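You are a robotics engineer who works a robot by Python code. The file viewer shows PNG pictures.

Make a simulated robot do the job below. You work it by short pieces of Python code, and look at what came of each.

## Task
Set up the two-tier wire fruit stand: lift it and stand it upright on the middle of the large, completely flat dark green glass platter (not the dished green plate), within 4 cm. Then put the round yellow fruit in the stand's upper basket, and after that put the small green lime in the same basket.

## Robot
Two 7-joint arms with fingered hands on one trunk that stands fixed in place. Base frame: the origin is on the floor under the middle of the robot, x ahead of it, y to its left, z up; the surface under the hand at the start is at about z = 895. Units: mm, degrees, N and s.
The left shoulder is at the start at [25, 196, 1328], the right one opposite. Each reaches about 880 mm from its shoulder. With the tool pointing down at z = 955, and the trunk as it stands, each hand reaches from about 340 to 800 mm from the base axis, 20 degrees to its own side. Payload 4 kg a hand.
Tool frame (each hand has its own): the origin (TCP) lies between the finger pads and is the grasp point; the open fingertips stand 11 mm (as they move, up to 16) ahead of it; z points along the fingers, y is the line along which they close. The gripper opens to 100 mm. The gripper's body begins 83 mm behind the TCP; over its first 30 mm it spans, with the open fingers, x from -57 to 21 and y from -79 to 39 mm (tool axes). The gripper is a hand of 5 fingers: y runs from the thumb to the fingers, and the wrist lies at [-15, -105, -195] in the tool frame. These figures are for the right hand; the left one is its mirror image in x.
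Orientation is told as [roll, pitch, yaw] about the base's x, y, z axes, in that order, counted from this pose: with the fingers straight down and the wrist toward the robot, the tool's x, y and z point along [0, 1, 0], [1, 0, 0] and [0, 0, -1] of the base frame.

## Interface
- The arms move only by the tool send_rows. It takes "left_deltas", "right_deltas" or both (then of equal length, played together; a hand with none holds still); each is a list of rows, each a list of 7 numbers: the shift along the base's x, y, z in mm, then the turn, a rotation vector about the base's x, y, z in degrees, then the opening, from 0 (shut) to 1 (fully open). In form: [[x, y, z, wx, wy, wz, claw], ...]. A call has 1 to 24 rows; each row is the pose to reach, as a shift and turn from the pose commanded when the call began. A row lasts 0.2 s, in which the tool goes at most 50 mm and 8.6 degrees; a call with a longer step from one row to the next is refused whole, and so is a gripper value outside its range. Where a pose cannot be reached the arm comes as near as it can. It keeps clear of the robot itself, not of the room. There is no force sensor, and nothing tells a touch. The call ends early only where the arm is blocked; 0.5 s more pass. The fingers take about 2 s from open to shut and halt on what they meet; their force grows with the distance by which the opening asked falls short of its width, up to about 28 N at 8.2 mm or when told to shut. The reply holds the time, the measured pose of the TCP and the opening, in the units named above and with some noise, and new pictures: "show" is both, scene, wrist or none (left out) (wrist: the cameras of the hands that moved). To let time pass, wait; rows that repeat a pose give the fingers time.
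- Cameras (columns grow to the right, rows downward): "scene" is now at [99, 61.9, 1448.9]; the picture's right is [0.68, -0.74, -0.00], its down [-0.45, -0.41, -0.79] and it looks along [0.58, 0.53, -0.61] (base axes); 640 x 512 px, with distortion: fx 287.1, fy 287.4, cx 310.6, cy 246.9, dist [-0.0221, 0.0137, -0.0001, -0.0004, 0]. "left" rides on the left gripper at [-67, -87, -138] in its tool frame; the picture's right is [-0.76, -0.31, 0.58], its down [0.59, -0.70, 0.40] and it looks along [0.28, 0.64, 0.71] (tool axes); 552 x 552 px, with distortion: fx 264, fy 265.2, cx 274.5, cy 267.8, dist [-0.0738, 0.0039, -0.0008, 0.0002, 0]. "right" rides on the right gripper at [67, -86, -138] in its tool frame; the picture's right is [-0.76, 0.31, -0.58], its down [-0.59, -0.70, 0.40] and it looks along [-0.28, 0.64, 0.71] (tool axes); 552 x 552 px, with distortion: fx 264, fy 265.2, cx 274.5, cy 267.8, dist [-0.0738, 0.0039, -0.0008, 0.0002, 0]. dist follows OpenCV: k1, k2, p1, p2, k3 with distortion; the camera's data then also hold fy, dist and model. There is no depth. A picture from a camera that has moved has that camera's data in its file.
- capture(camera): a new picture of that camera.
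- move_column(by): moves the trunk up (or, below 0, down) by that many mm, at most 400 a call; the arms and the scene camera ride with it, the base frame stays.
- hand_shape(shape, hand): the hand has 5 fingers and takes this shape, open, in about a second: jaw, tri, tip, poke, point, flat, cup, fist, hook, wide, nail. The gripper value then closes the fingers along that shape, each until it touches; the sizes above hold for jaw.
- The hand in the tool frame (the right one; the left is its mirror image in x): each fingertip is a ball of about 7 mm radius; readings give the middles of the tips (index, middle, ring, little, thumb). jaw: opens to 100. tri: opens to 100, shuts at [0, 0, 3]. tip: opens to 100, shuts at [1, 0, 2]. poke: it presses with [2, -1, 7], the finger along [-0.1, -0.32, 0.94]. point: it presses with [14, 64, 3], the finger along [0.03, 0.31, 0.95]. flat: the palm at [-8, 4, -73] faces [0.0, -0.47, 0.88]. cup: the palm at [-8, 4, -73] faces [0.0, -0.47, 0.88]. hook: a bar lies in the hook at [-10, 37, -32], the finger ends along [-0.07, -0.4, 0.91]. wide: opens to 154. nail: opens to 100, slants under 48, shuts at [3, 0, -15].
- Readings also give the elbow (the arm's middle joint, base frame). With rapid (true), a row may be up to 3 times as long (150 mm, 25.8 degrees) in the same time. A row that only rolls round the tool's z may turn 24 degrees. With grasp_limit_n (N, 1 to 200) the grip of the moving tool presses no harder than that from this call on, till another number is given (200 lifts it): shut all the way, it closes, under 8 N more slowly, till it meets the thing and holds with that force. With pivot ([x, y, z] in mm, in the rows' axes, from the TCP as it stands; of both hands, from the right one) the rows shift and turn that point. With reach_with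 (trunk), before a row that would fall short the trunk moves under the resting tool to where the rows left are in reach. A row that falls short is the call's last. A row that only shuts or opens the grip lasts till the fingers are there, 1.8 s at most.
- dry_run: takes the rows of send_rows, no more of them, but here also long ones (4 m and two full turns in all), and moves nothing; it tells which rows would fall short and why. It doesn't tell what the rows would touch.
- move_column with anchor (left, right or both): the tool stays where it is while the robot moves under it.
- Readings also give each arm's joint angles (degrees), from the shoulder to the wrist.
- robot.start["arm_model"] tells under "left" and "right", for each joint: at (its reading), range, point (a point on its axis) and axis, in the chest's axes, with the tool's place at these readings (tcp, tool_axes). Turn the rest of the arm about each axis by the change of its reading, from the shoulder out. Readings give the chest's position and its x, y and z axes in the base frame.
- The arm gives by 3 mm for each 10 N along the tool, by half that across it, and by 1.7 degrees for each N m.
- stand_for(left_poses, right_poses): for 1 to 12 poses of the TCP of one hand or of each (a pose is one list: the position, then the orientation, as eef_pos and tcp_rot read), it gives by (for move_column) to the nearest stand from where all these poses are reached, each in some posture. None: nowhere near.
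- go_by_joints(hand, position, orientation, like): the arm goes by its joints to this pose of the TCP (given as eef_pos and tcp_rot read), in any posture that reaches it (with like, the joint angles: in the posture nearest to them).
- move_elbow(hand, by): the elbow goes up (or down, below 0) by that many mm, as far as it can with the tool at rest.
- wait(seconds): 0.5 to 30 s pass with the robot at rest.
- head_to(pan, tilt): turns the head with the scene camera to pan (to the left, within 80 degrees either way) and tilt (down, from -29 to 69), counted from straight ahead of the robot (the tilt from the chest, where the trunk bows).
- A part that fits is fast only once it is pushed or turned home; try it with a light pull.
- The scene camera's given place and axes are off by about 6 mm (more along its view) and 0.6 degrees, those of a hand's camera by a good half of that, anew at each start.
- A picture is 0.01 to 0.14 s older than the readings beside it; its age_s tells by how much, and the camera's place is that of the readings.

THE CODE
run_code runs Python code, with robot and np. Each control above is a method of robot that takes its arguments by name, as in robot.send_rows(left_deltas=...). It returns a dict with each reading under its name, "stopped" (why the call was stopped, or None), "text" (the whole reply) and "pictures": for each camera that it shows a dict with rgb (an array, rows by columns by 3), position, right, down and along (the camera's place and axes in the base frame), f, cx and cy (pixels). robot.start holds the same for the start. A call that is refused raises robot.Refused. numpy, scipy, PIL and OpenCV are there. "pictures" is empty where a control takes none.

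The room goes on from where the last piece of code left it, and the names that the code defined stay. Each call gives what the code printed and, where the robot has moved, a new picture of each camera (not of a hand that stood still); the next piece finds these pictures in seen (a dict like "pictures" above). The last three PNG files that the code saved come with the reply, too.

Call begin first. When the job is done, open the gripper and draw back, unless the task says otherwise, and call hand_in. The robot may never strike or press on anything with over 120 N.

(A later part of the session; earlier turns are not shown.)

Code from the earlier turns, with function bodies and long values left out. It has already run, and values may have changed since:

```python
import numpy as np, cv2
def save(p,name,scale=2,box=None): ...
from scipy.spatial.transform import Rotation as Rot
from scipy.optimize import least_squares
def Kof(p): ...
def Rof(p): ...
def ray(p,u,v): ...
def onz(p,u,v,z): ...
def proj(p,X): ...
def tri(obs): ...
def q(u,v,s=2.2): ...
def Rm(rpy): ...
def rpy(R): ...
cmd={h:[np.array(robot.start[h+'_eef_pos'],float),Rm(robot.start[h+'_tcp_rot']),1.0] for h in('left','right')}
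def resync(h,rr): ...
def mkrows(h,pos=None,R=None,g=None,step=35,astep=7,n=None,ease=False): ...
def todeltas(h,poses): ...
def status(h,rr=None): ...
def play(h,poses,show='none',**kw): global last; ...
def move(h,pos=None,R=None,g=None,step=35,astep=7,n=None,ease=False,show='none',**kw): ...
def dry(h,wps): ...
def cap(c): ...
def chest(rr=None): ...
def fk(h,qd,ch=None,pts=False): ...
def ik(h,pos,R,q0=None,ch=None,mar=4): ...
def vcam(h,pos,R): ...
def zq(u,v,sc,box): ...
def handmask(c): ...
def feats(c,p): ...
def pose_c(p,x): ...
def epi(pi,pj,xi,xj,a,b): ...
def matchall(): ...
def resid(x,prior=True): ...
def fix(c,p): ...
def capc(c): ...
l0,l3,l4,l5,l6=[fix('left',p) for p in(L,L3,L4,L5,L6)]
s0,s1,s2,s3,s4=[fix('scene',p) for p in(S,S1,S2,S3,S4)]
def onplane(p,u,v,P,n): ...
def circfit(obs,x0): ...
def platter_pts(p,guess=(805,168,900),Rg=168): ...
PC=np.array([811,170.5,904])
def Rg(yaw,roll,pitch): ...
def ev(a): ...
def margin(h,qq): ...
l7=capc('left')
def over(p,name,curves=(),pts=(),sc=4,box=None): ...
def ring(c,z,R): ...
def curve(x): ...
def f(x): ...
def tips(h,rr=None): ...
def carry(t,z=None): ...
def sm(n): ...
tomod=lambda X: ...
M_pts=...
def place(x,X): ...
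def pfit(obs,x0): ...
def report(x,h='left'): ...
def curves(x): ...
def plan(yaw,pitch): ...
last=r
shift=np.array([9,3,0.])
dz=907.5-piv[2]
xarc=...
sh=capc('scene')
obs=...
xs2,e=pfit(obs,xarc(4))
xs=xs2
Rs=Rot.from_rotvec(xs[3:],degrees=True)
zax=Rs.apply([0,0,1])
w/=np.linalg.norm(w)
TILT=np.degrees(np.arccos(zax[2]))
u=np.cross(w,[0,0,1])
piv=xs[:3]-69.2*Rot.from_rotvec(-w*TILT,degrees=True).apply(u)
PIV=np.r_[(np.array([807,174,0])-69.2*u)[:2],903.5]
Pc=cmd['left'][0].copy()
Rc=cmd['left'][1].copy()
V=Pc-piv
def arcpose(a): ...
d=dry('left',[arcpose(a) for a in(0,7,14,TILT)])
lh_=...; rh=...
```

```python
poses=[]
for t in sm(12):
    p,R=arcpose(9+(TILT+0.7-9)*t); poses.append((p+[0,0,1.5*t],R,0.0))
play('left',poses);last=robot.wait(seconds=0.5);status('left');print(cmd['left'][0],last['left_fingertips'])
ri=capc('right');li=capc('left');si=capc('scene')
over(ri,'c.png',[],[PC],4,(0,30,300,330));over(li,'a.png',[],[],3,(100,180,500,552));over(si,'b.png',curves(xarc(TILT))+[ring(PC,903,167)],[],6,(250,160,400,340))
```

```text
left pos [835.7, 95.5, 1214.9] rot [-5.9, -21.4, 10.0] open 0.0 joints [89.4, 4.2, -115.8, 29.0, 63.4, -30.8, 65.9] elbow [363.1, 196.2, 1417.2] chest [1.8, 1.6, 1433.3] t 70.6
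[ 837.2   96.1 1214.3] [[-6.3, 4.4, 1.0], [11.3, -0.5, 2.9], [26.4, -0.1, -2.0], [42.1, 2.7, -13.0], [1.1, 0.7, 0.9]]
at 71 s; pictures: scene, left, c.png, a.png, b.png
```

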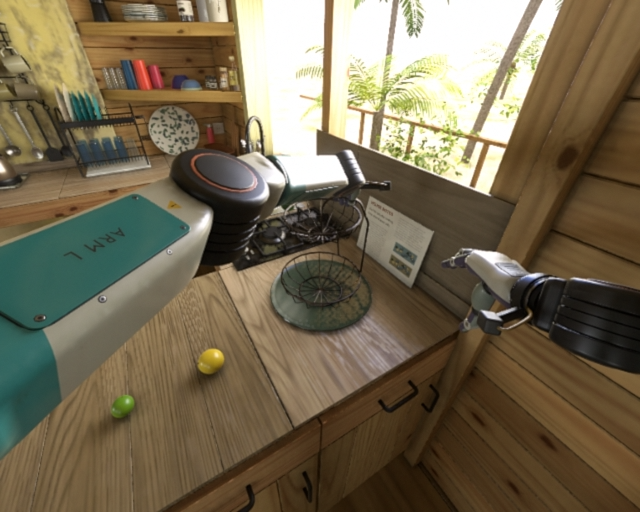

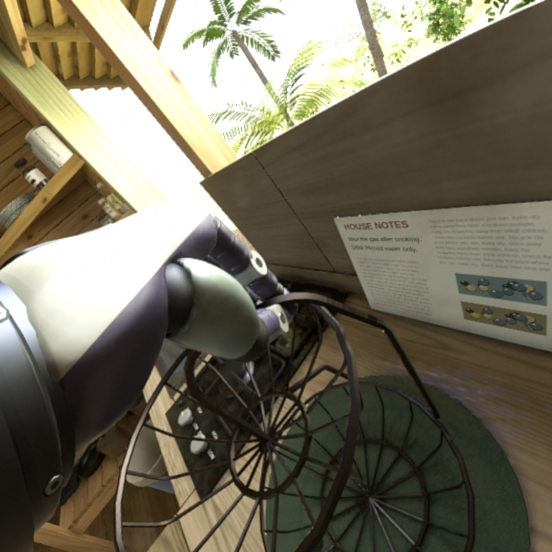

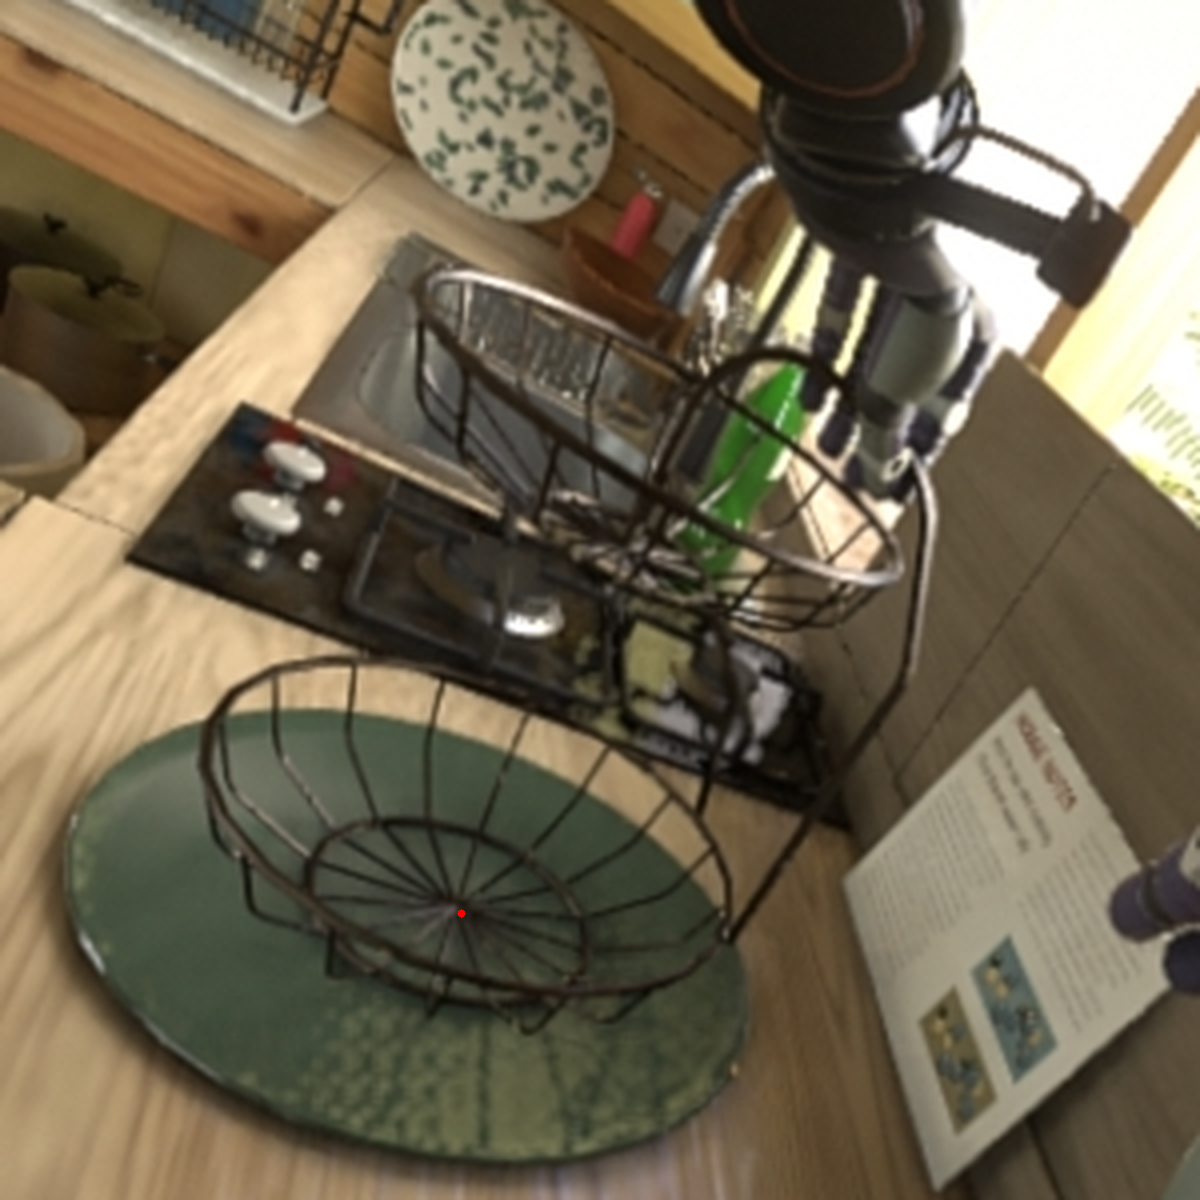

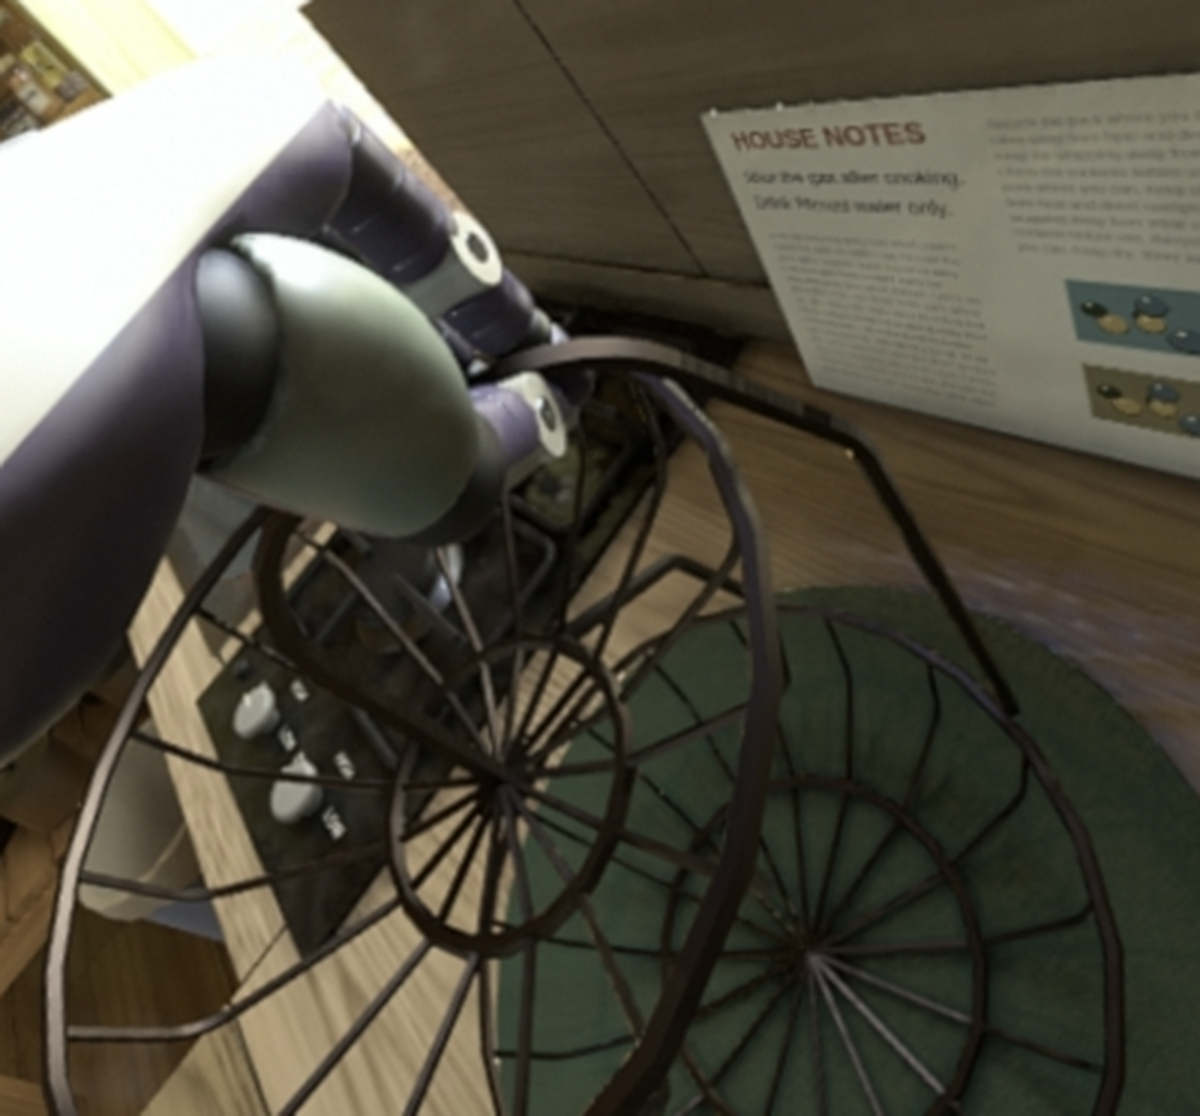

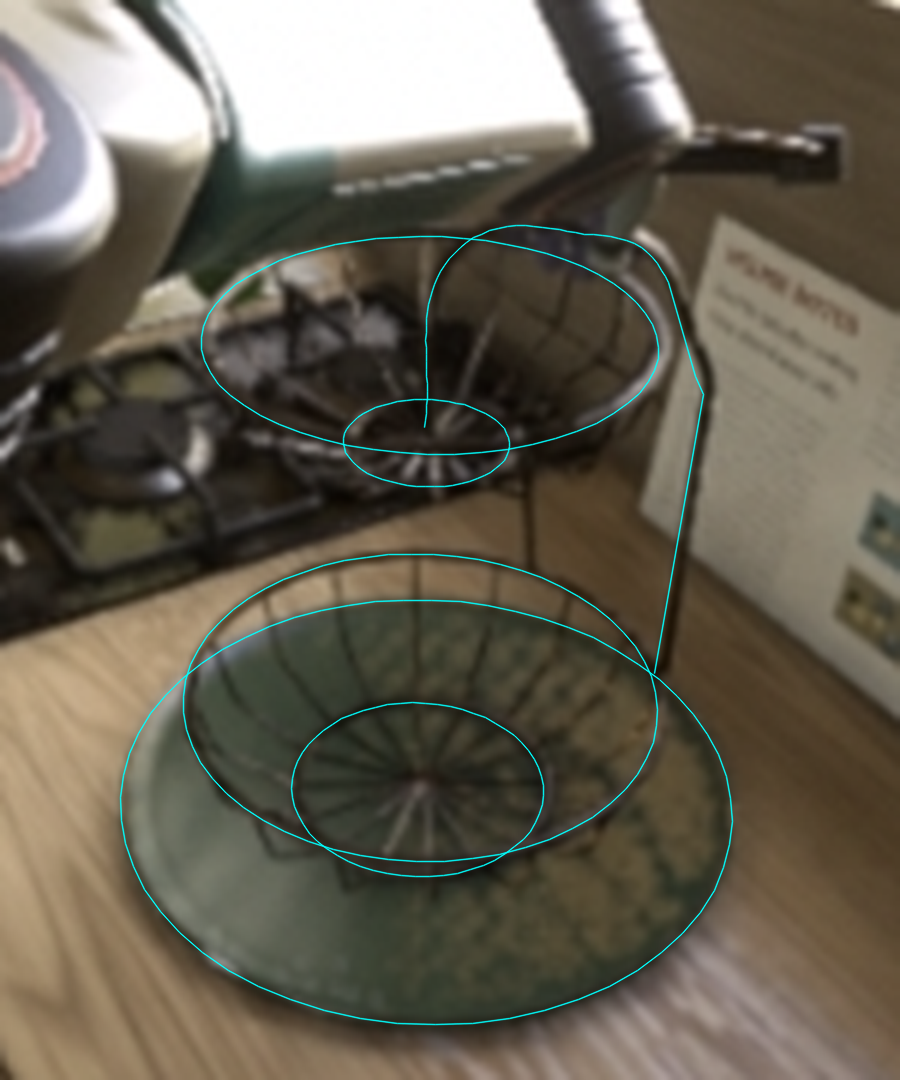

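```python
for g in(0.08,0.18,0.3,0.42): move('left',g=g,n=2)
print(last['left_fingertips'])
ri=capc('right');li=capc('left')
over(ri,'c.png',[],[PC],4,(0,30,300,330));over(li,'a.png',[],[],3,(100,180,500,552))
```

```text
left pos [835.9, 95.6, 1215.2] rot [-5.8, -21.4, 10.2] open 8.8 joints [89.3, 4.0, -115.6, 28.5, 63.8, -30.8, 65.4] elbow [365.1, 191.7, 1414.2] chest [1.4, 1.3, 1433.3] t 72.7
left pos [836.6, 95.0, 1215.5] rot [-5.8, -21.4, 10.1] open 18.6 joints [89.2, 3.9, -115.5, 28.4, 63.7, -30.8, 65.3] elbow [366.1, 192.4, 1417.3] chest [1.3, 1.4, 1433.3] t 74.0
left pos [837.7, 96.4, 1214.4] rot [-5.8, -21.4, 10.1] open 29.9 joints [89.0, 3.9, -115.4, 28.1, 63.9, -30.7, 64.9] elbow [363.6, 190.1, 1413.2] chest [1.4, 1.5, 1433.3] t 75.8
left pos [837.2, 95.5, 1215.4] rot [-5.9, -21.5, 10.0] open 42.1 joints [88.8, 3.4, -115.0, 27.0, 64.5, -30.5, 63.8] elbow [365.0, 188.6, 1412.3] chest [1.7, -0.1, 1434.0] t 76.9
[[-7.4, 27.5, 3.6], [11.2, 27.3, 2.3], [27.3, 29.0, -0.1], [43.5, 29.7, -12.0], [0.3, -29.3, 2.4]]
at 77 s; pictures: scene, left, c.png, a.png
```

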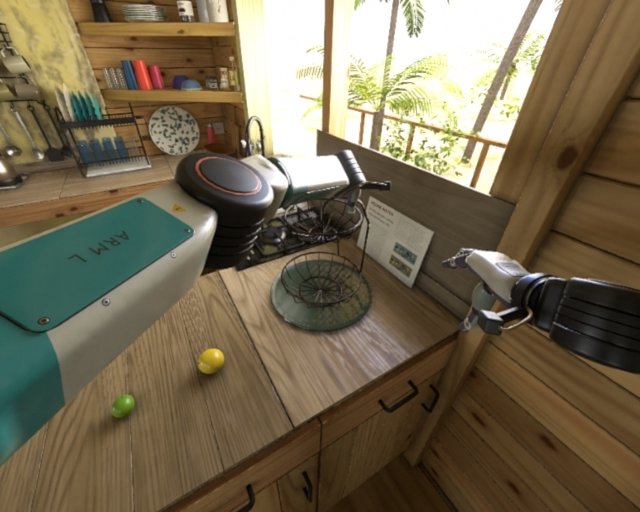

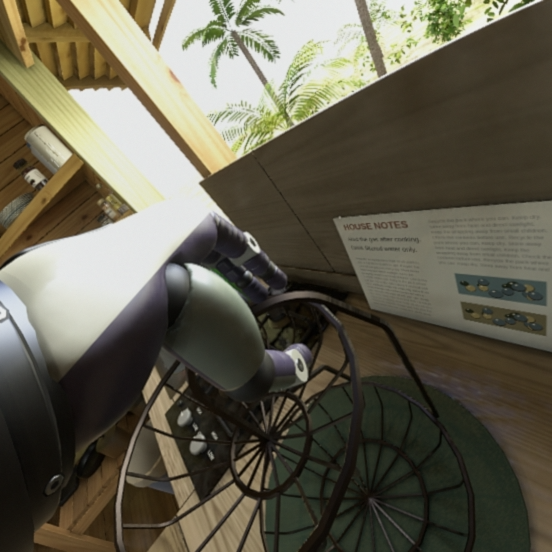

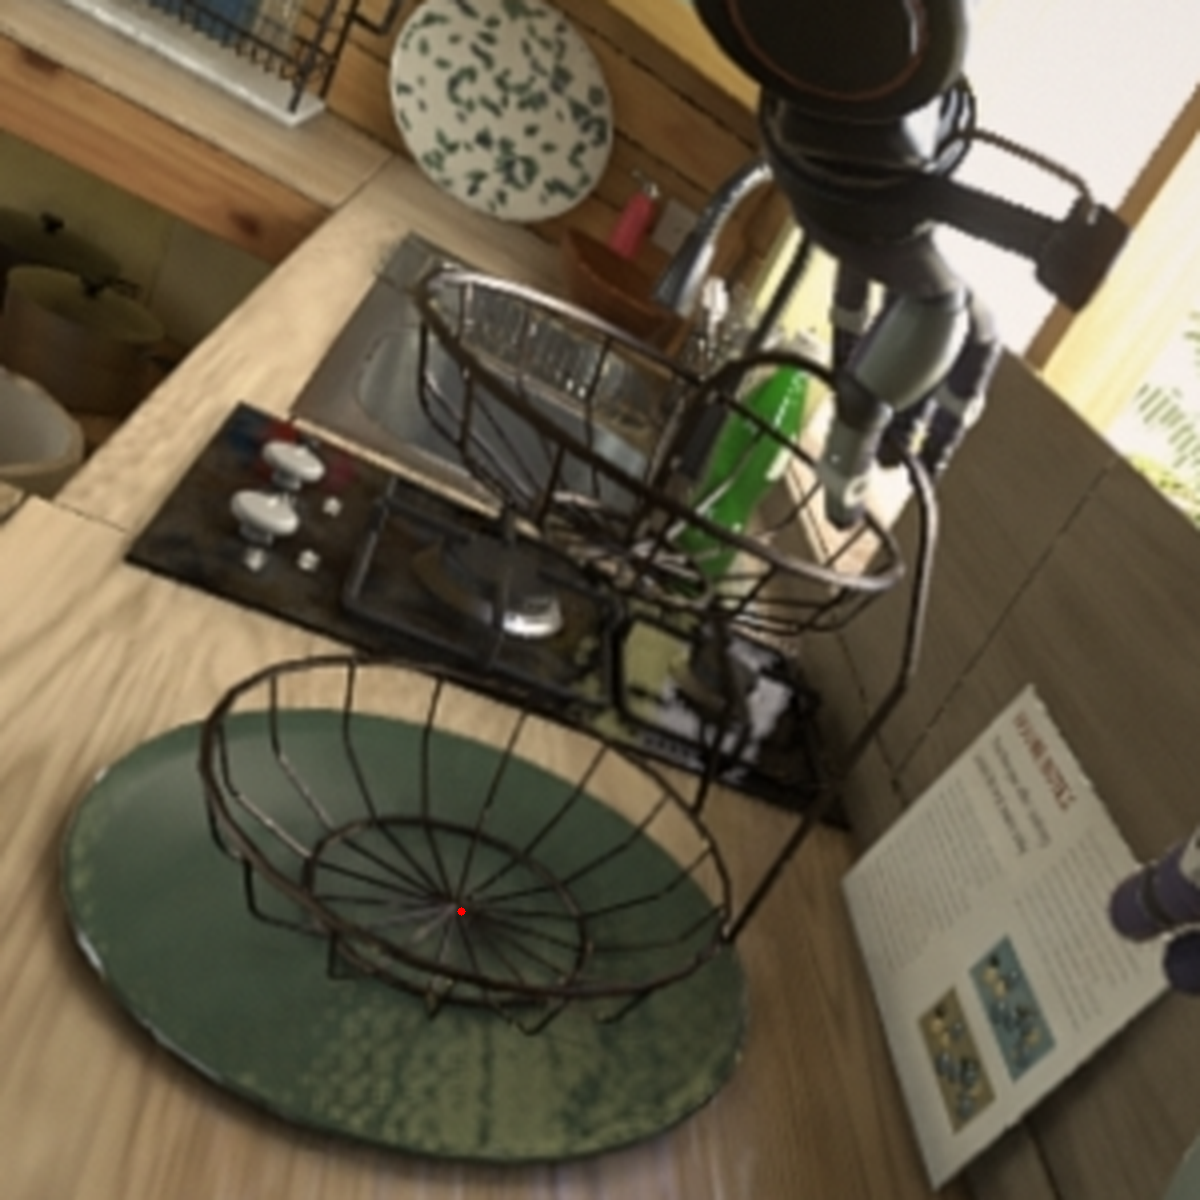

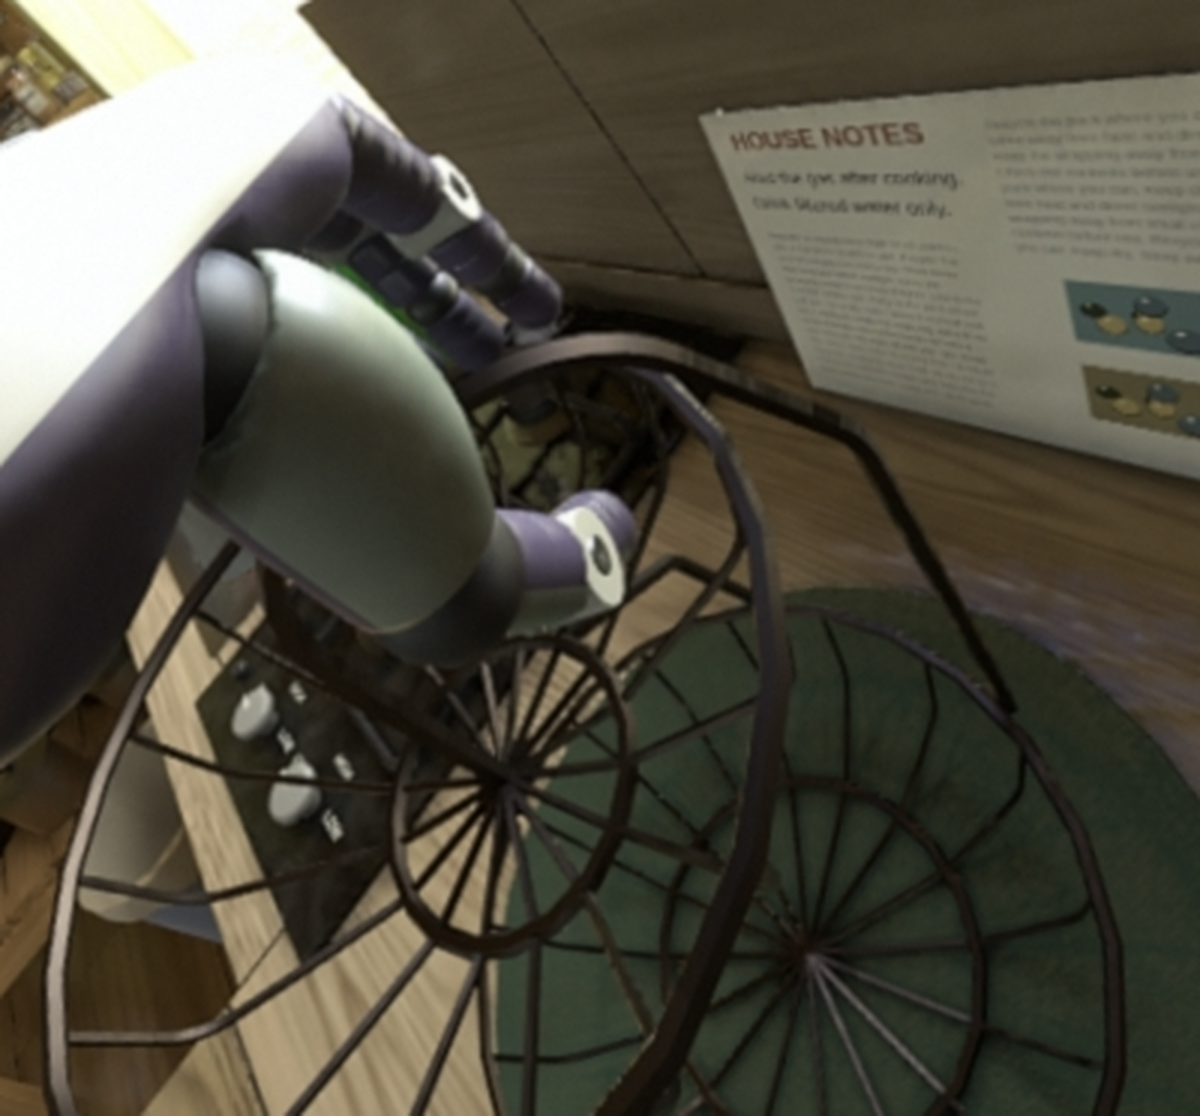

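```python
p=cmd['left'][0].copy();Rz_=cmd['left'][1][:,2]
up=-Rz_+[0,0,0.4];up/=np.linalg.norm(up)
move('left',p+up*85,step=15)
move('left',(720,150,1330),(-5,-20,15),step=30)
move('left',(620,260,1310),(0,-15,15),step=35)
lj=capc('left');rj=capc('right');sj=capc('scene')
over(rj,'c.png',[],[PC],4,(0,30,300,330));over(lj,'a.png',[],[],4,(252,150,552,450));over(sj,'b.png',[],[],6,(250,160,400,340))
```

```text
left pos [813.8, 99.6, 1296.7] rot [-5.9, -21.5, 10.0] open 42.2 joints [102.3, 11.9, -119.4, 48.3, 64.4, -38.2, 72.4] elbow [355.9, 240.6, 1485.6] chest [1.7, 0.5, 1427.7] t 78.4
left pos [719.6, 150.1, 1330.2] rot [-5.2, -20.2, 15.2] open 42.2 joints [114.8, 28.6, -121.8, 82.8, 54.4, -52.6, 90.1] elbow [311.1, 337.9, 1547.6] chest [1.4, 0.9, 1428.7] t 79.7
left pos [620.2, 259.5, 1311.3] rot [-0.2, -15.0, 15.1] open 42.2 joints [121.5, 49.8, -124.3, 104.7, 53.4, -59.6, 83.7] elbow [235.6, 442.3, 1538.7] chest [2.0, -0.1, 1428.4] t 81.2
at 81 s; pictures: scene, left, c.png, a.png, b.png
```

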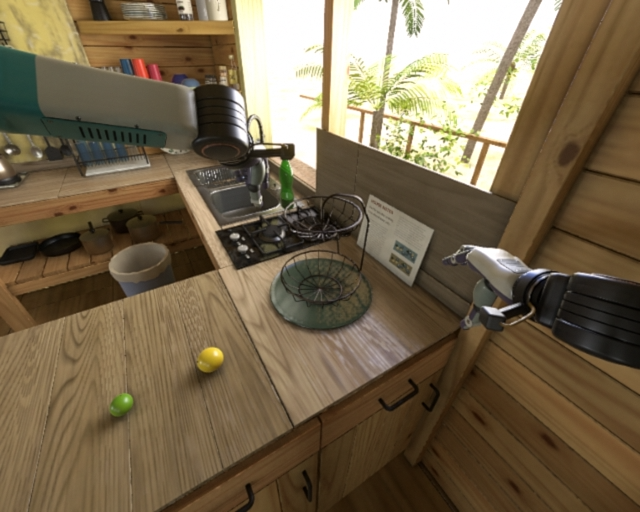

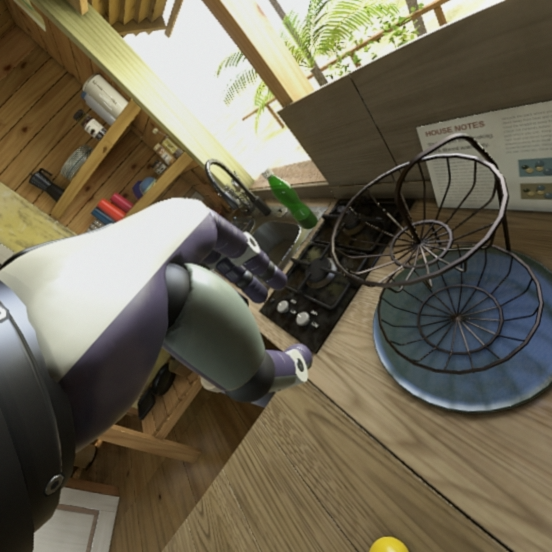

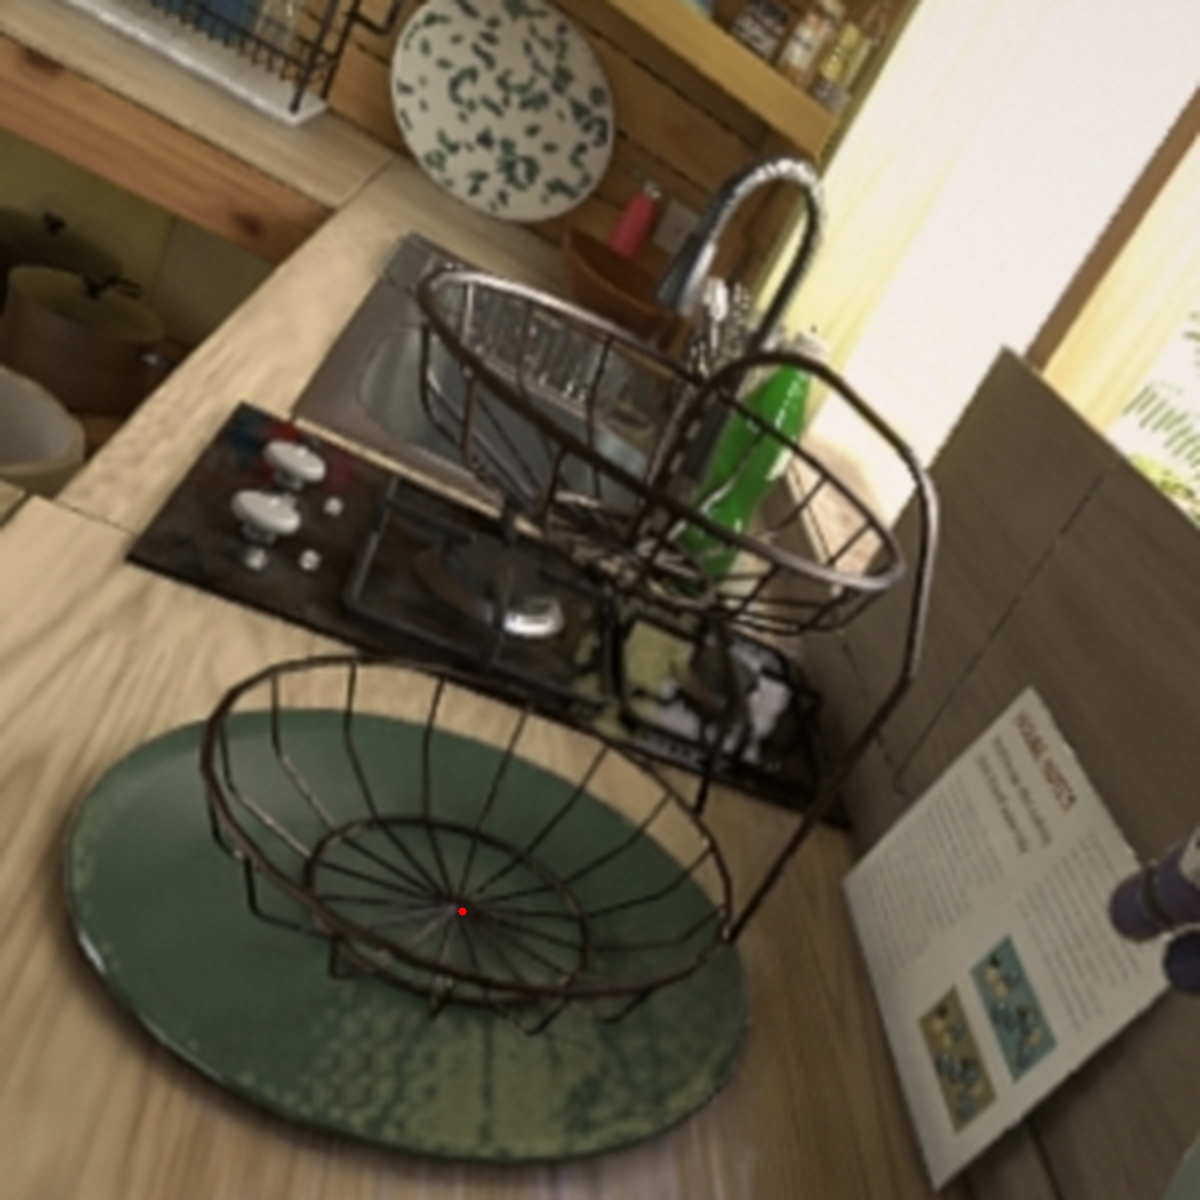

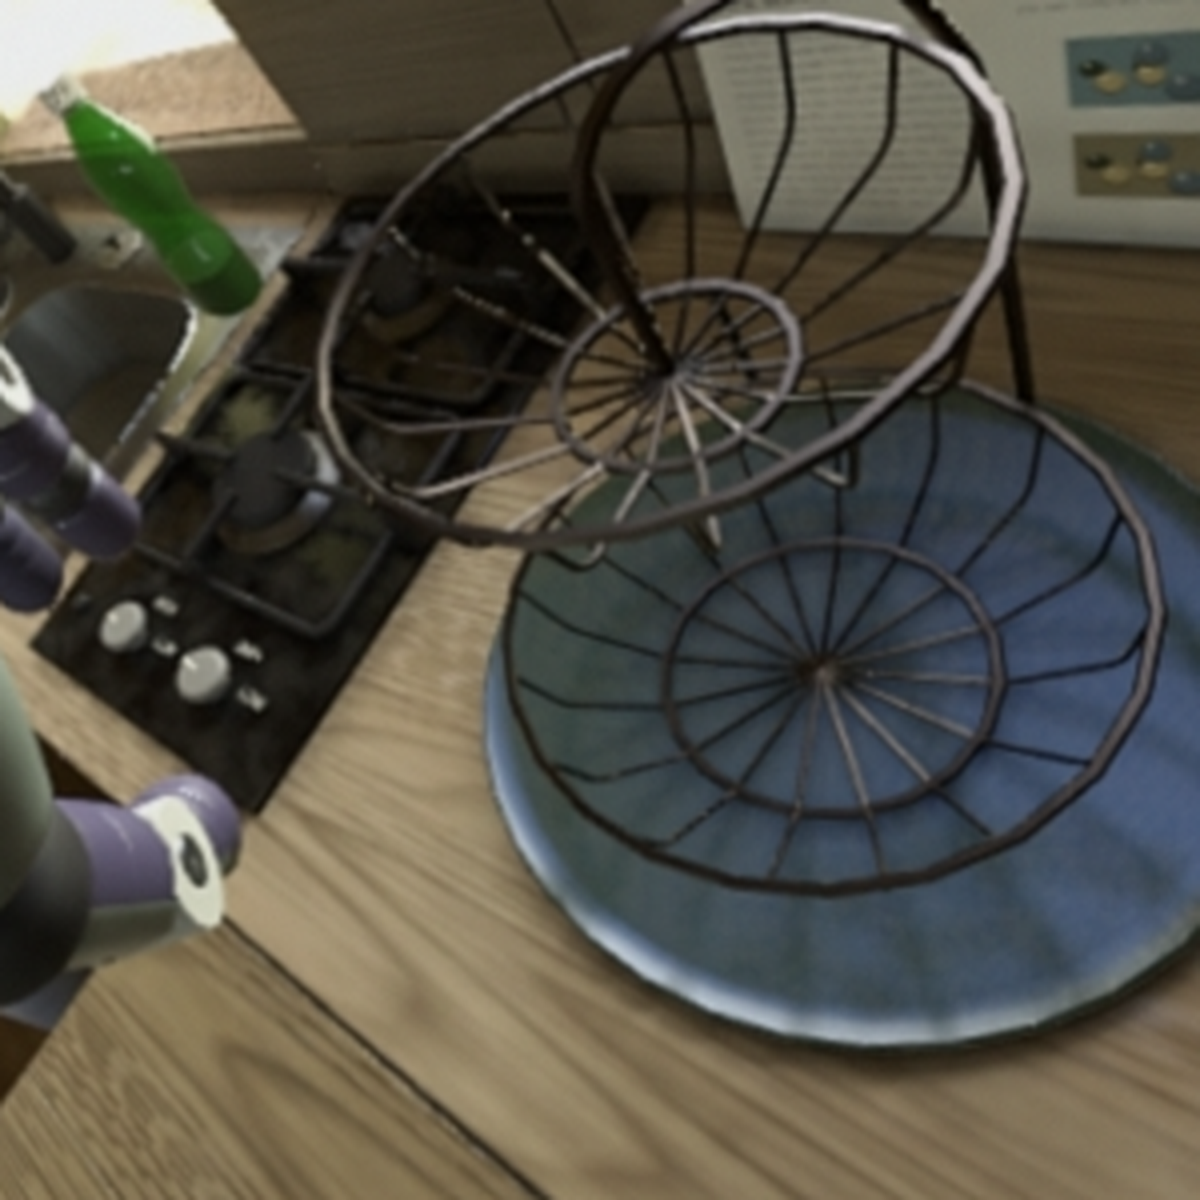

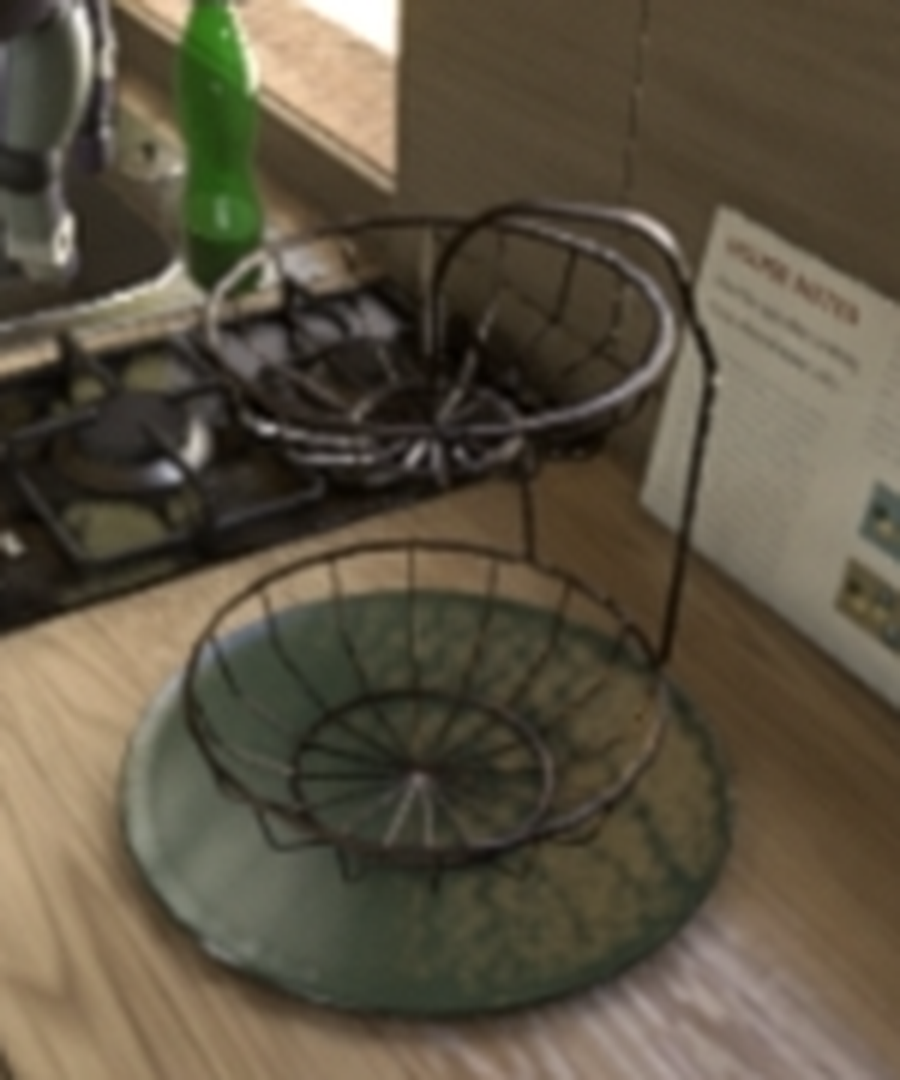

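```python
obs=[(lj,4,(252,150),{'lh':(822,672),'uh':(672,378),'rb':(1030,402),'base':[(668,690),(840,817),(1002,675),(835,543)],'low':[(510,640),(830,890),(1160,615),(660,858)],'up':[(323,380),(500,540),(1015,185),(810,20),(830,445),(460,145)],'upr':[(558,400),(640,470),(797,350),(710,285)],'arch':[(585,180),(610,95),(630,290)]}),
(sj,6,(250,160),{'lh':(420,775),'rb':(663,660),'base':[(297,780),(420,692),(550,780)],'low':[(188,690),(420,543),(430,857)],'up':[(212,325),(670,325),(430,432),(430,220)],'arch':[(440,290),(540,207),(712,375)]}),
(rj,4,(0,30),{'lh':(455,905),'rb':(732,938),'base':[(310,880),(420,820),(585,945)],'low':[(205,760),(360,660),(560,992),(727,900)],'up':[(425,295),(897,570),(660,505),(610,335)],'arch':[(775,355),(700,400),(908,680)]})]
XS,e=pfit(obs,xarc(TILT));print(e);report(XS)
# fruit ellipsoids
def contour(p,c,kind):
    uv=proj(p,c)[0]; hsv=cv2.cvtColor(p['rgb'],cv2.COLOR_RGB2HSV).astype(int)
    if kind=='y': m=(hsv[...,1]>165)&(hsv[...,0]>17)&(hsv[...,0]<35)&(hsv[...,2]>90)
    else: m=(hsv[...,1]>110)&(hsv[...,0]>32)&(hsv[...,0]<65)
    yy,xx=np.indices(m.shape); rad=50*p['f']/np.linalg.norm(c-p['position'])*1.3
    m&=np.hypot(xx-uv[0],yy-uv[1])<rad
    n,lab,st,_=cv2.connectedComponentsWithStats(m.astype(np.uint8));k=1+np.argmax(st[1:,4])
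    P=np.argwhere(lab==k)[:,::-1].astype(np.float32)
    P=np.vstack([P+d for d in([.5,0],[-.5,0],[0,.5],[0,-.5])]).astype(np.float32)
    return cv2.convexHull(P)[:,0]
def ellfit(views,c,kind,r0):
    data=[(p['position'],np.array([ray(p,*a) for a in contour(p,c,kind)])) for p in views]
    def f(x):
        a=ev(x[5]);S=np.eye(3)+(x[3]/x[4]-1)*np.outer(a,a);out=[]
        for o,D in data:
            D2=D@S;D2/=np.linalg.norm(D2,axis=1)[:,None];v=S@(x[:3]-o)
            out+=list(np.linalg.norm(np.cross(D2,v),axis=1)-x[3])
        return np.array(out)
    best=min((least_squares(f,[*c,r0,r0*1.1,a0],loss='soft_l1') for a0 in(0,60,120)),key=lambda s:s.cost)
    return best.x,np.sqrt(np.mean(best.fun**2))
LEM=np.array([469,368,923.]);LIM=np.array([323,499,916.])
print(ellfit([s0,s1 ,s3,l0,l3,sj],LEM,'y',27));print(ellfit([s0,s3,l0,l3,l4,l6,l7,sj],LIM,'g',20))
over(lj,'a.png',curves(XS),[],4,(252,120,552,420))
```

```text
0.683500167376799
base [807.1 170.7 906. ] tilt 0.2 lean az -71.0 arch az -69.3 lowest [831.5 106.  905.8] TCP in stand [-150.2 -143.5  404.9]
(array([468.2, 368.9, 920.4,  27.4,  29.9, 137.8]), np.float64(1.113457398138297))
(array([323.6, 498.6, 915.2,  21.7,  23.4,  -2.2]), np.float64(0.7609433757552275))
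at 81 s; pictures: a.png
```

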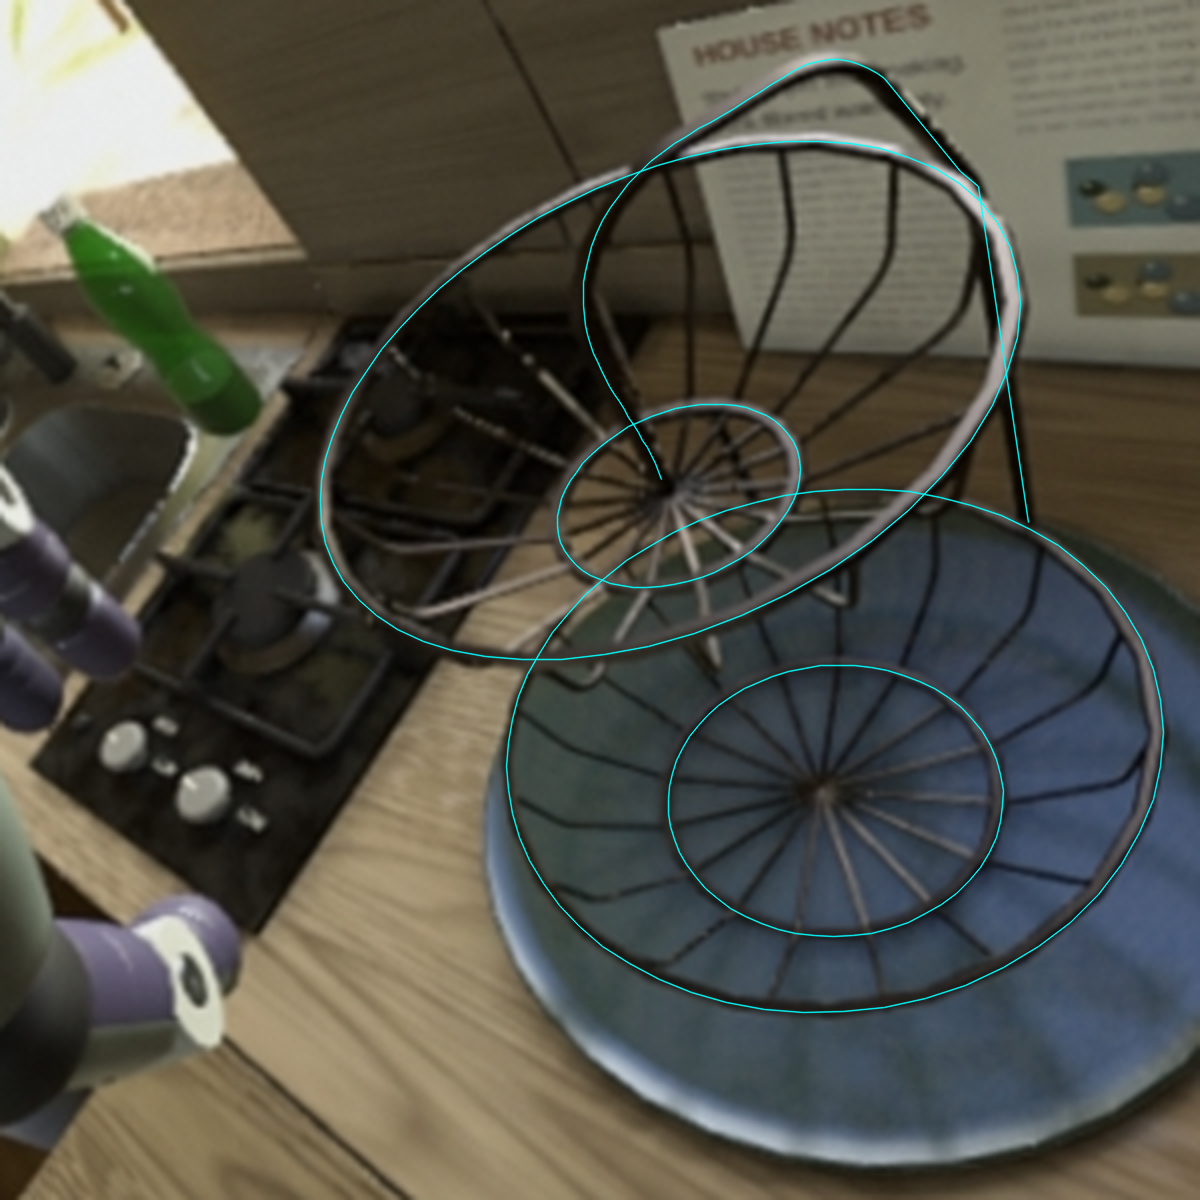

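```python
LEM=np.array([468.5,368.6,922.5]);LIM=np.array([323.6,498.6,916.])
UH=place(XS,M_pts['uh']);print(UH)
RP=Rg(48,0,0); TP=LEM-RP[:,0]*4+[0,0,1]
RL=Rg(48,-12,-12); CL=UH+40*ev(165);CL[2]=1162; TL=CL-RL[:,0]*4
d=dry('left',[((520,330,1200),Rg(35,0,-5)),(TP+[0,0,110],RP),(TP,RP),(TP+[0,0,150],RP),((560,310,1290),Rg(48,-6,-6)),(TL+[-10,3,115],RL),(TL,RL)])
print(ik('left',TL,RL))
```

```text
[ 807.3  170.1 1127. ]
every row is in reach
left fingertips at the last pose, as now bent (base frame): [[795.0, 195.0, 1167.0], [782.0, 206.0, 1164.0], [769.0, 218.0, 1164.0], [755.0, 229.0, 1172.0], [754.0, 156.0, 1155.0]]
(array([  91.1,   10.9, -118.9,   45.4,   57.3,  -61.3,  107.8]), np.float64(0.005754572599038804))
at 81 s; pictures: scene
```

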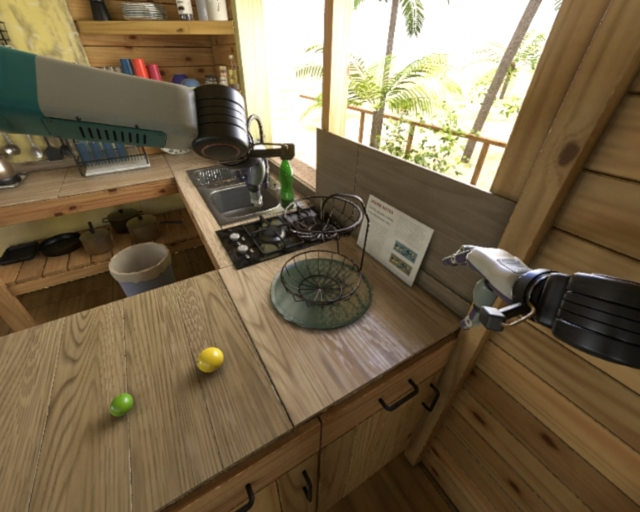

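```python
last=robot.head_to(pan=28,tilt=40)
move('left',(520,330,1200),Rg(35,0,-5),g=0.9)
lk=capc('left')
move('left',TP+[0,0,80],RP,ease=True)
ll=capc('left');sl=capc('scene')
print(ellfit([s0,s3,l0,l3,lk,ll,sl],LEM,'y',27))
def sph(p,c,r):
    v=c-p['position'];v/=np.linalg.norm(v);a=np.cross(v,[0,0,1]);a/=np.linalg.norm(a);b=np.cross(v,a);th=np.linspace(0,2*np.pi,40);return c+r*(np.outer(np.cos(th),a)+np.outer(np.sin(th),b))
over(ll,'a.png',[sph(ll,LEM,28)],[LEM],4,(220,220,500,500));over(lk,'b.png',[sph(lk,LEM,28)],[LEM],4,(270,270,550,550))
```

```text
left pos [519.0, 330.2, 1201.8] rot [0.2, -5.2, 35.1] open 88.9 joints [110.7, 62.7, -122.6, 116.7, 48.3, -75.2, 98.6] elbow [194.9, 488.8, 1477.4] chest [2.2, 0.1, 1428.3] t 83.8
left pos [471.7, 365.7, 1002.7] rot [0.4, 0.0, 47.5] open 88.9 joints [82.4, 60.2, -121.3, 105.9, 33.8, -68.1, 119.2] elbow [211.8, 482.4, 1389.2] chest [2.0, -0.6, 1428.3] t 86.0
(array([468.6, 368.6, 919.7,  27.5,  29.7, 132.6]), np.float64(0.9895731976789977))
at 86 s; pictures: scene, left, a.png, b.png
```

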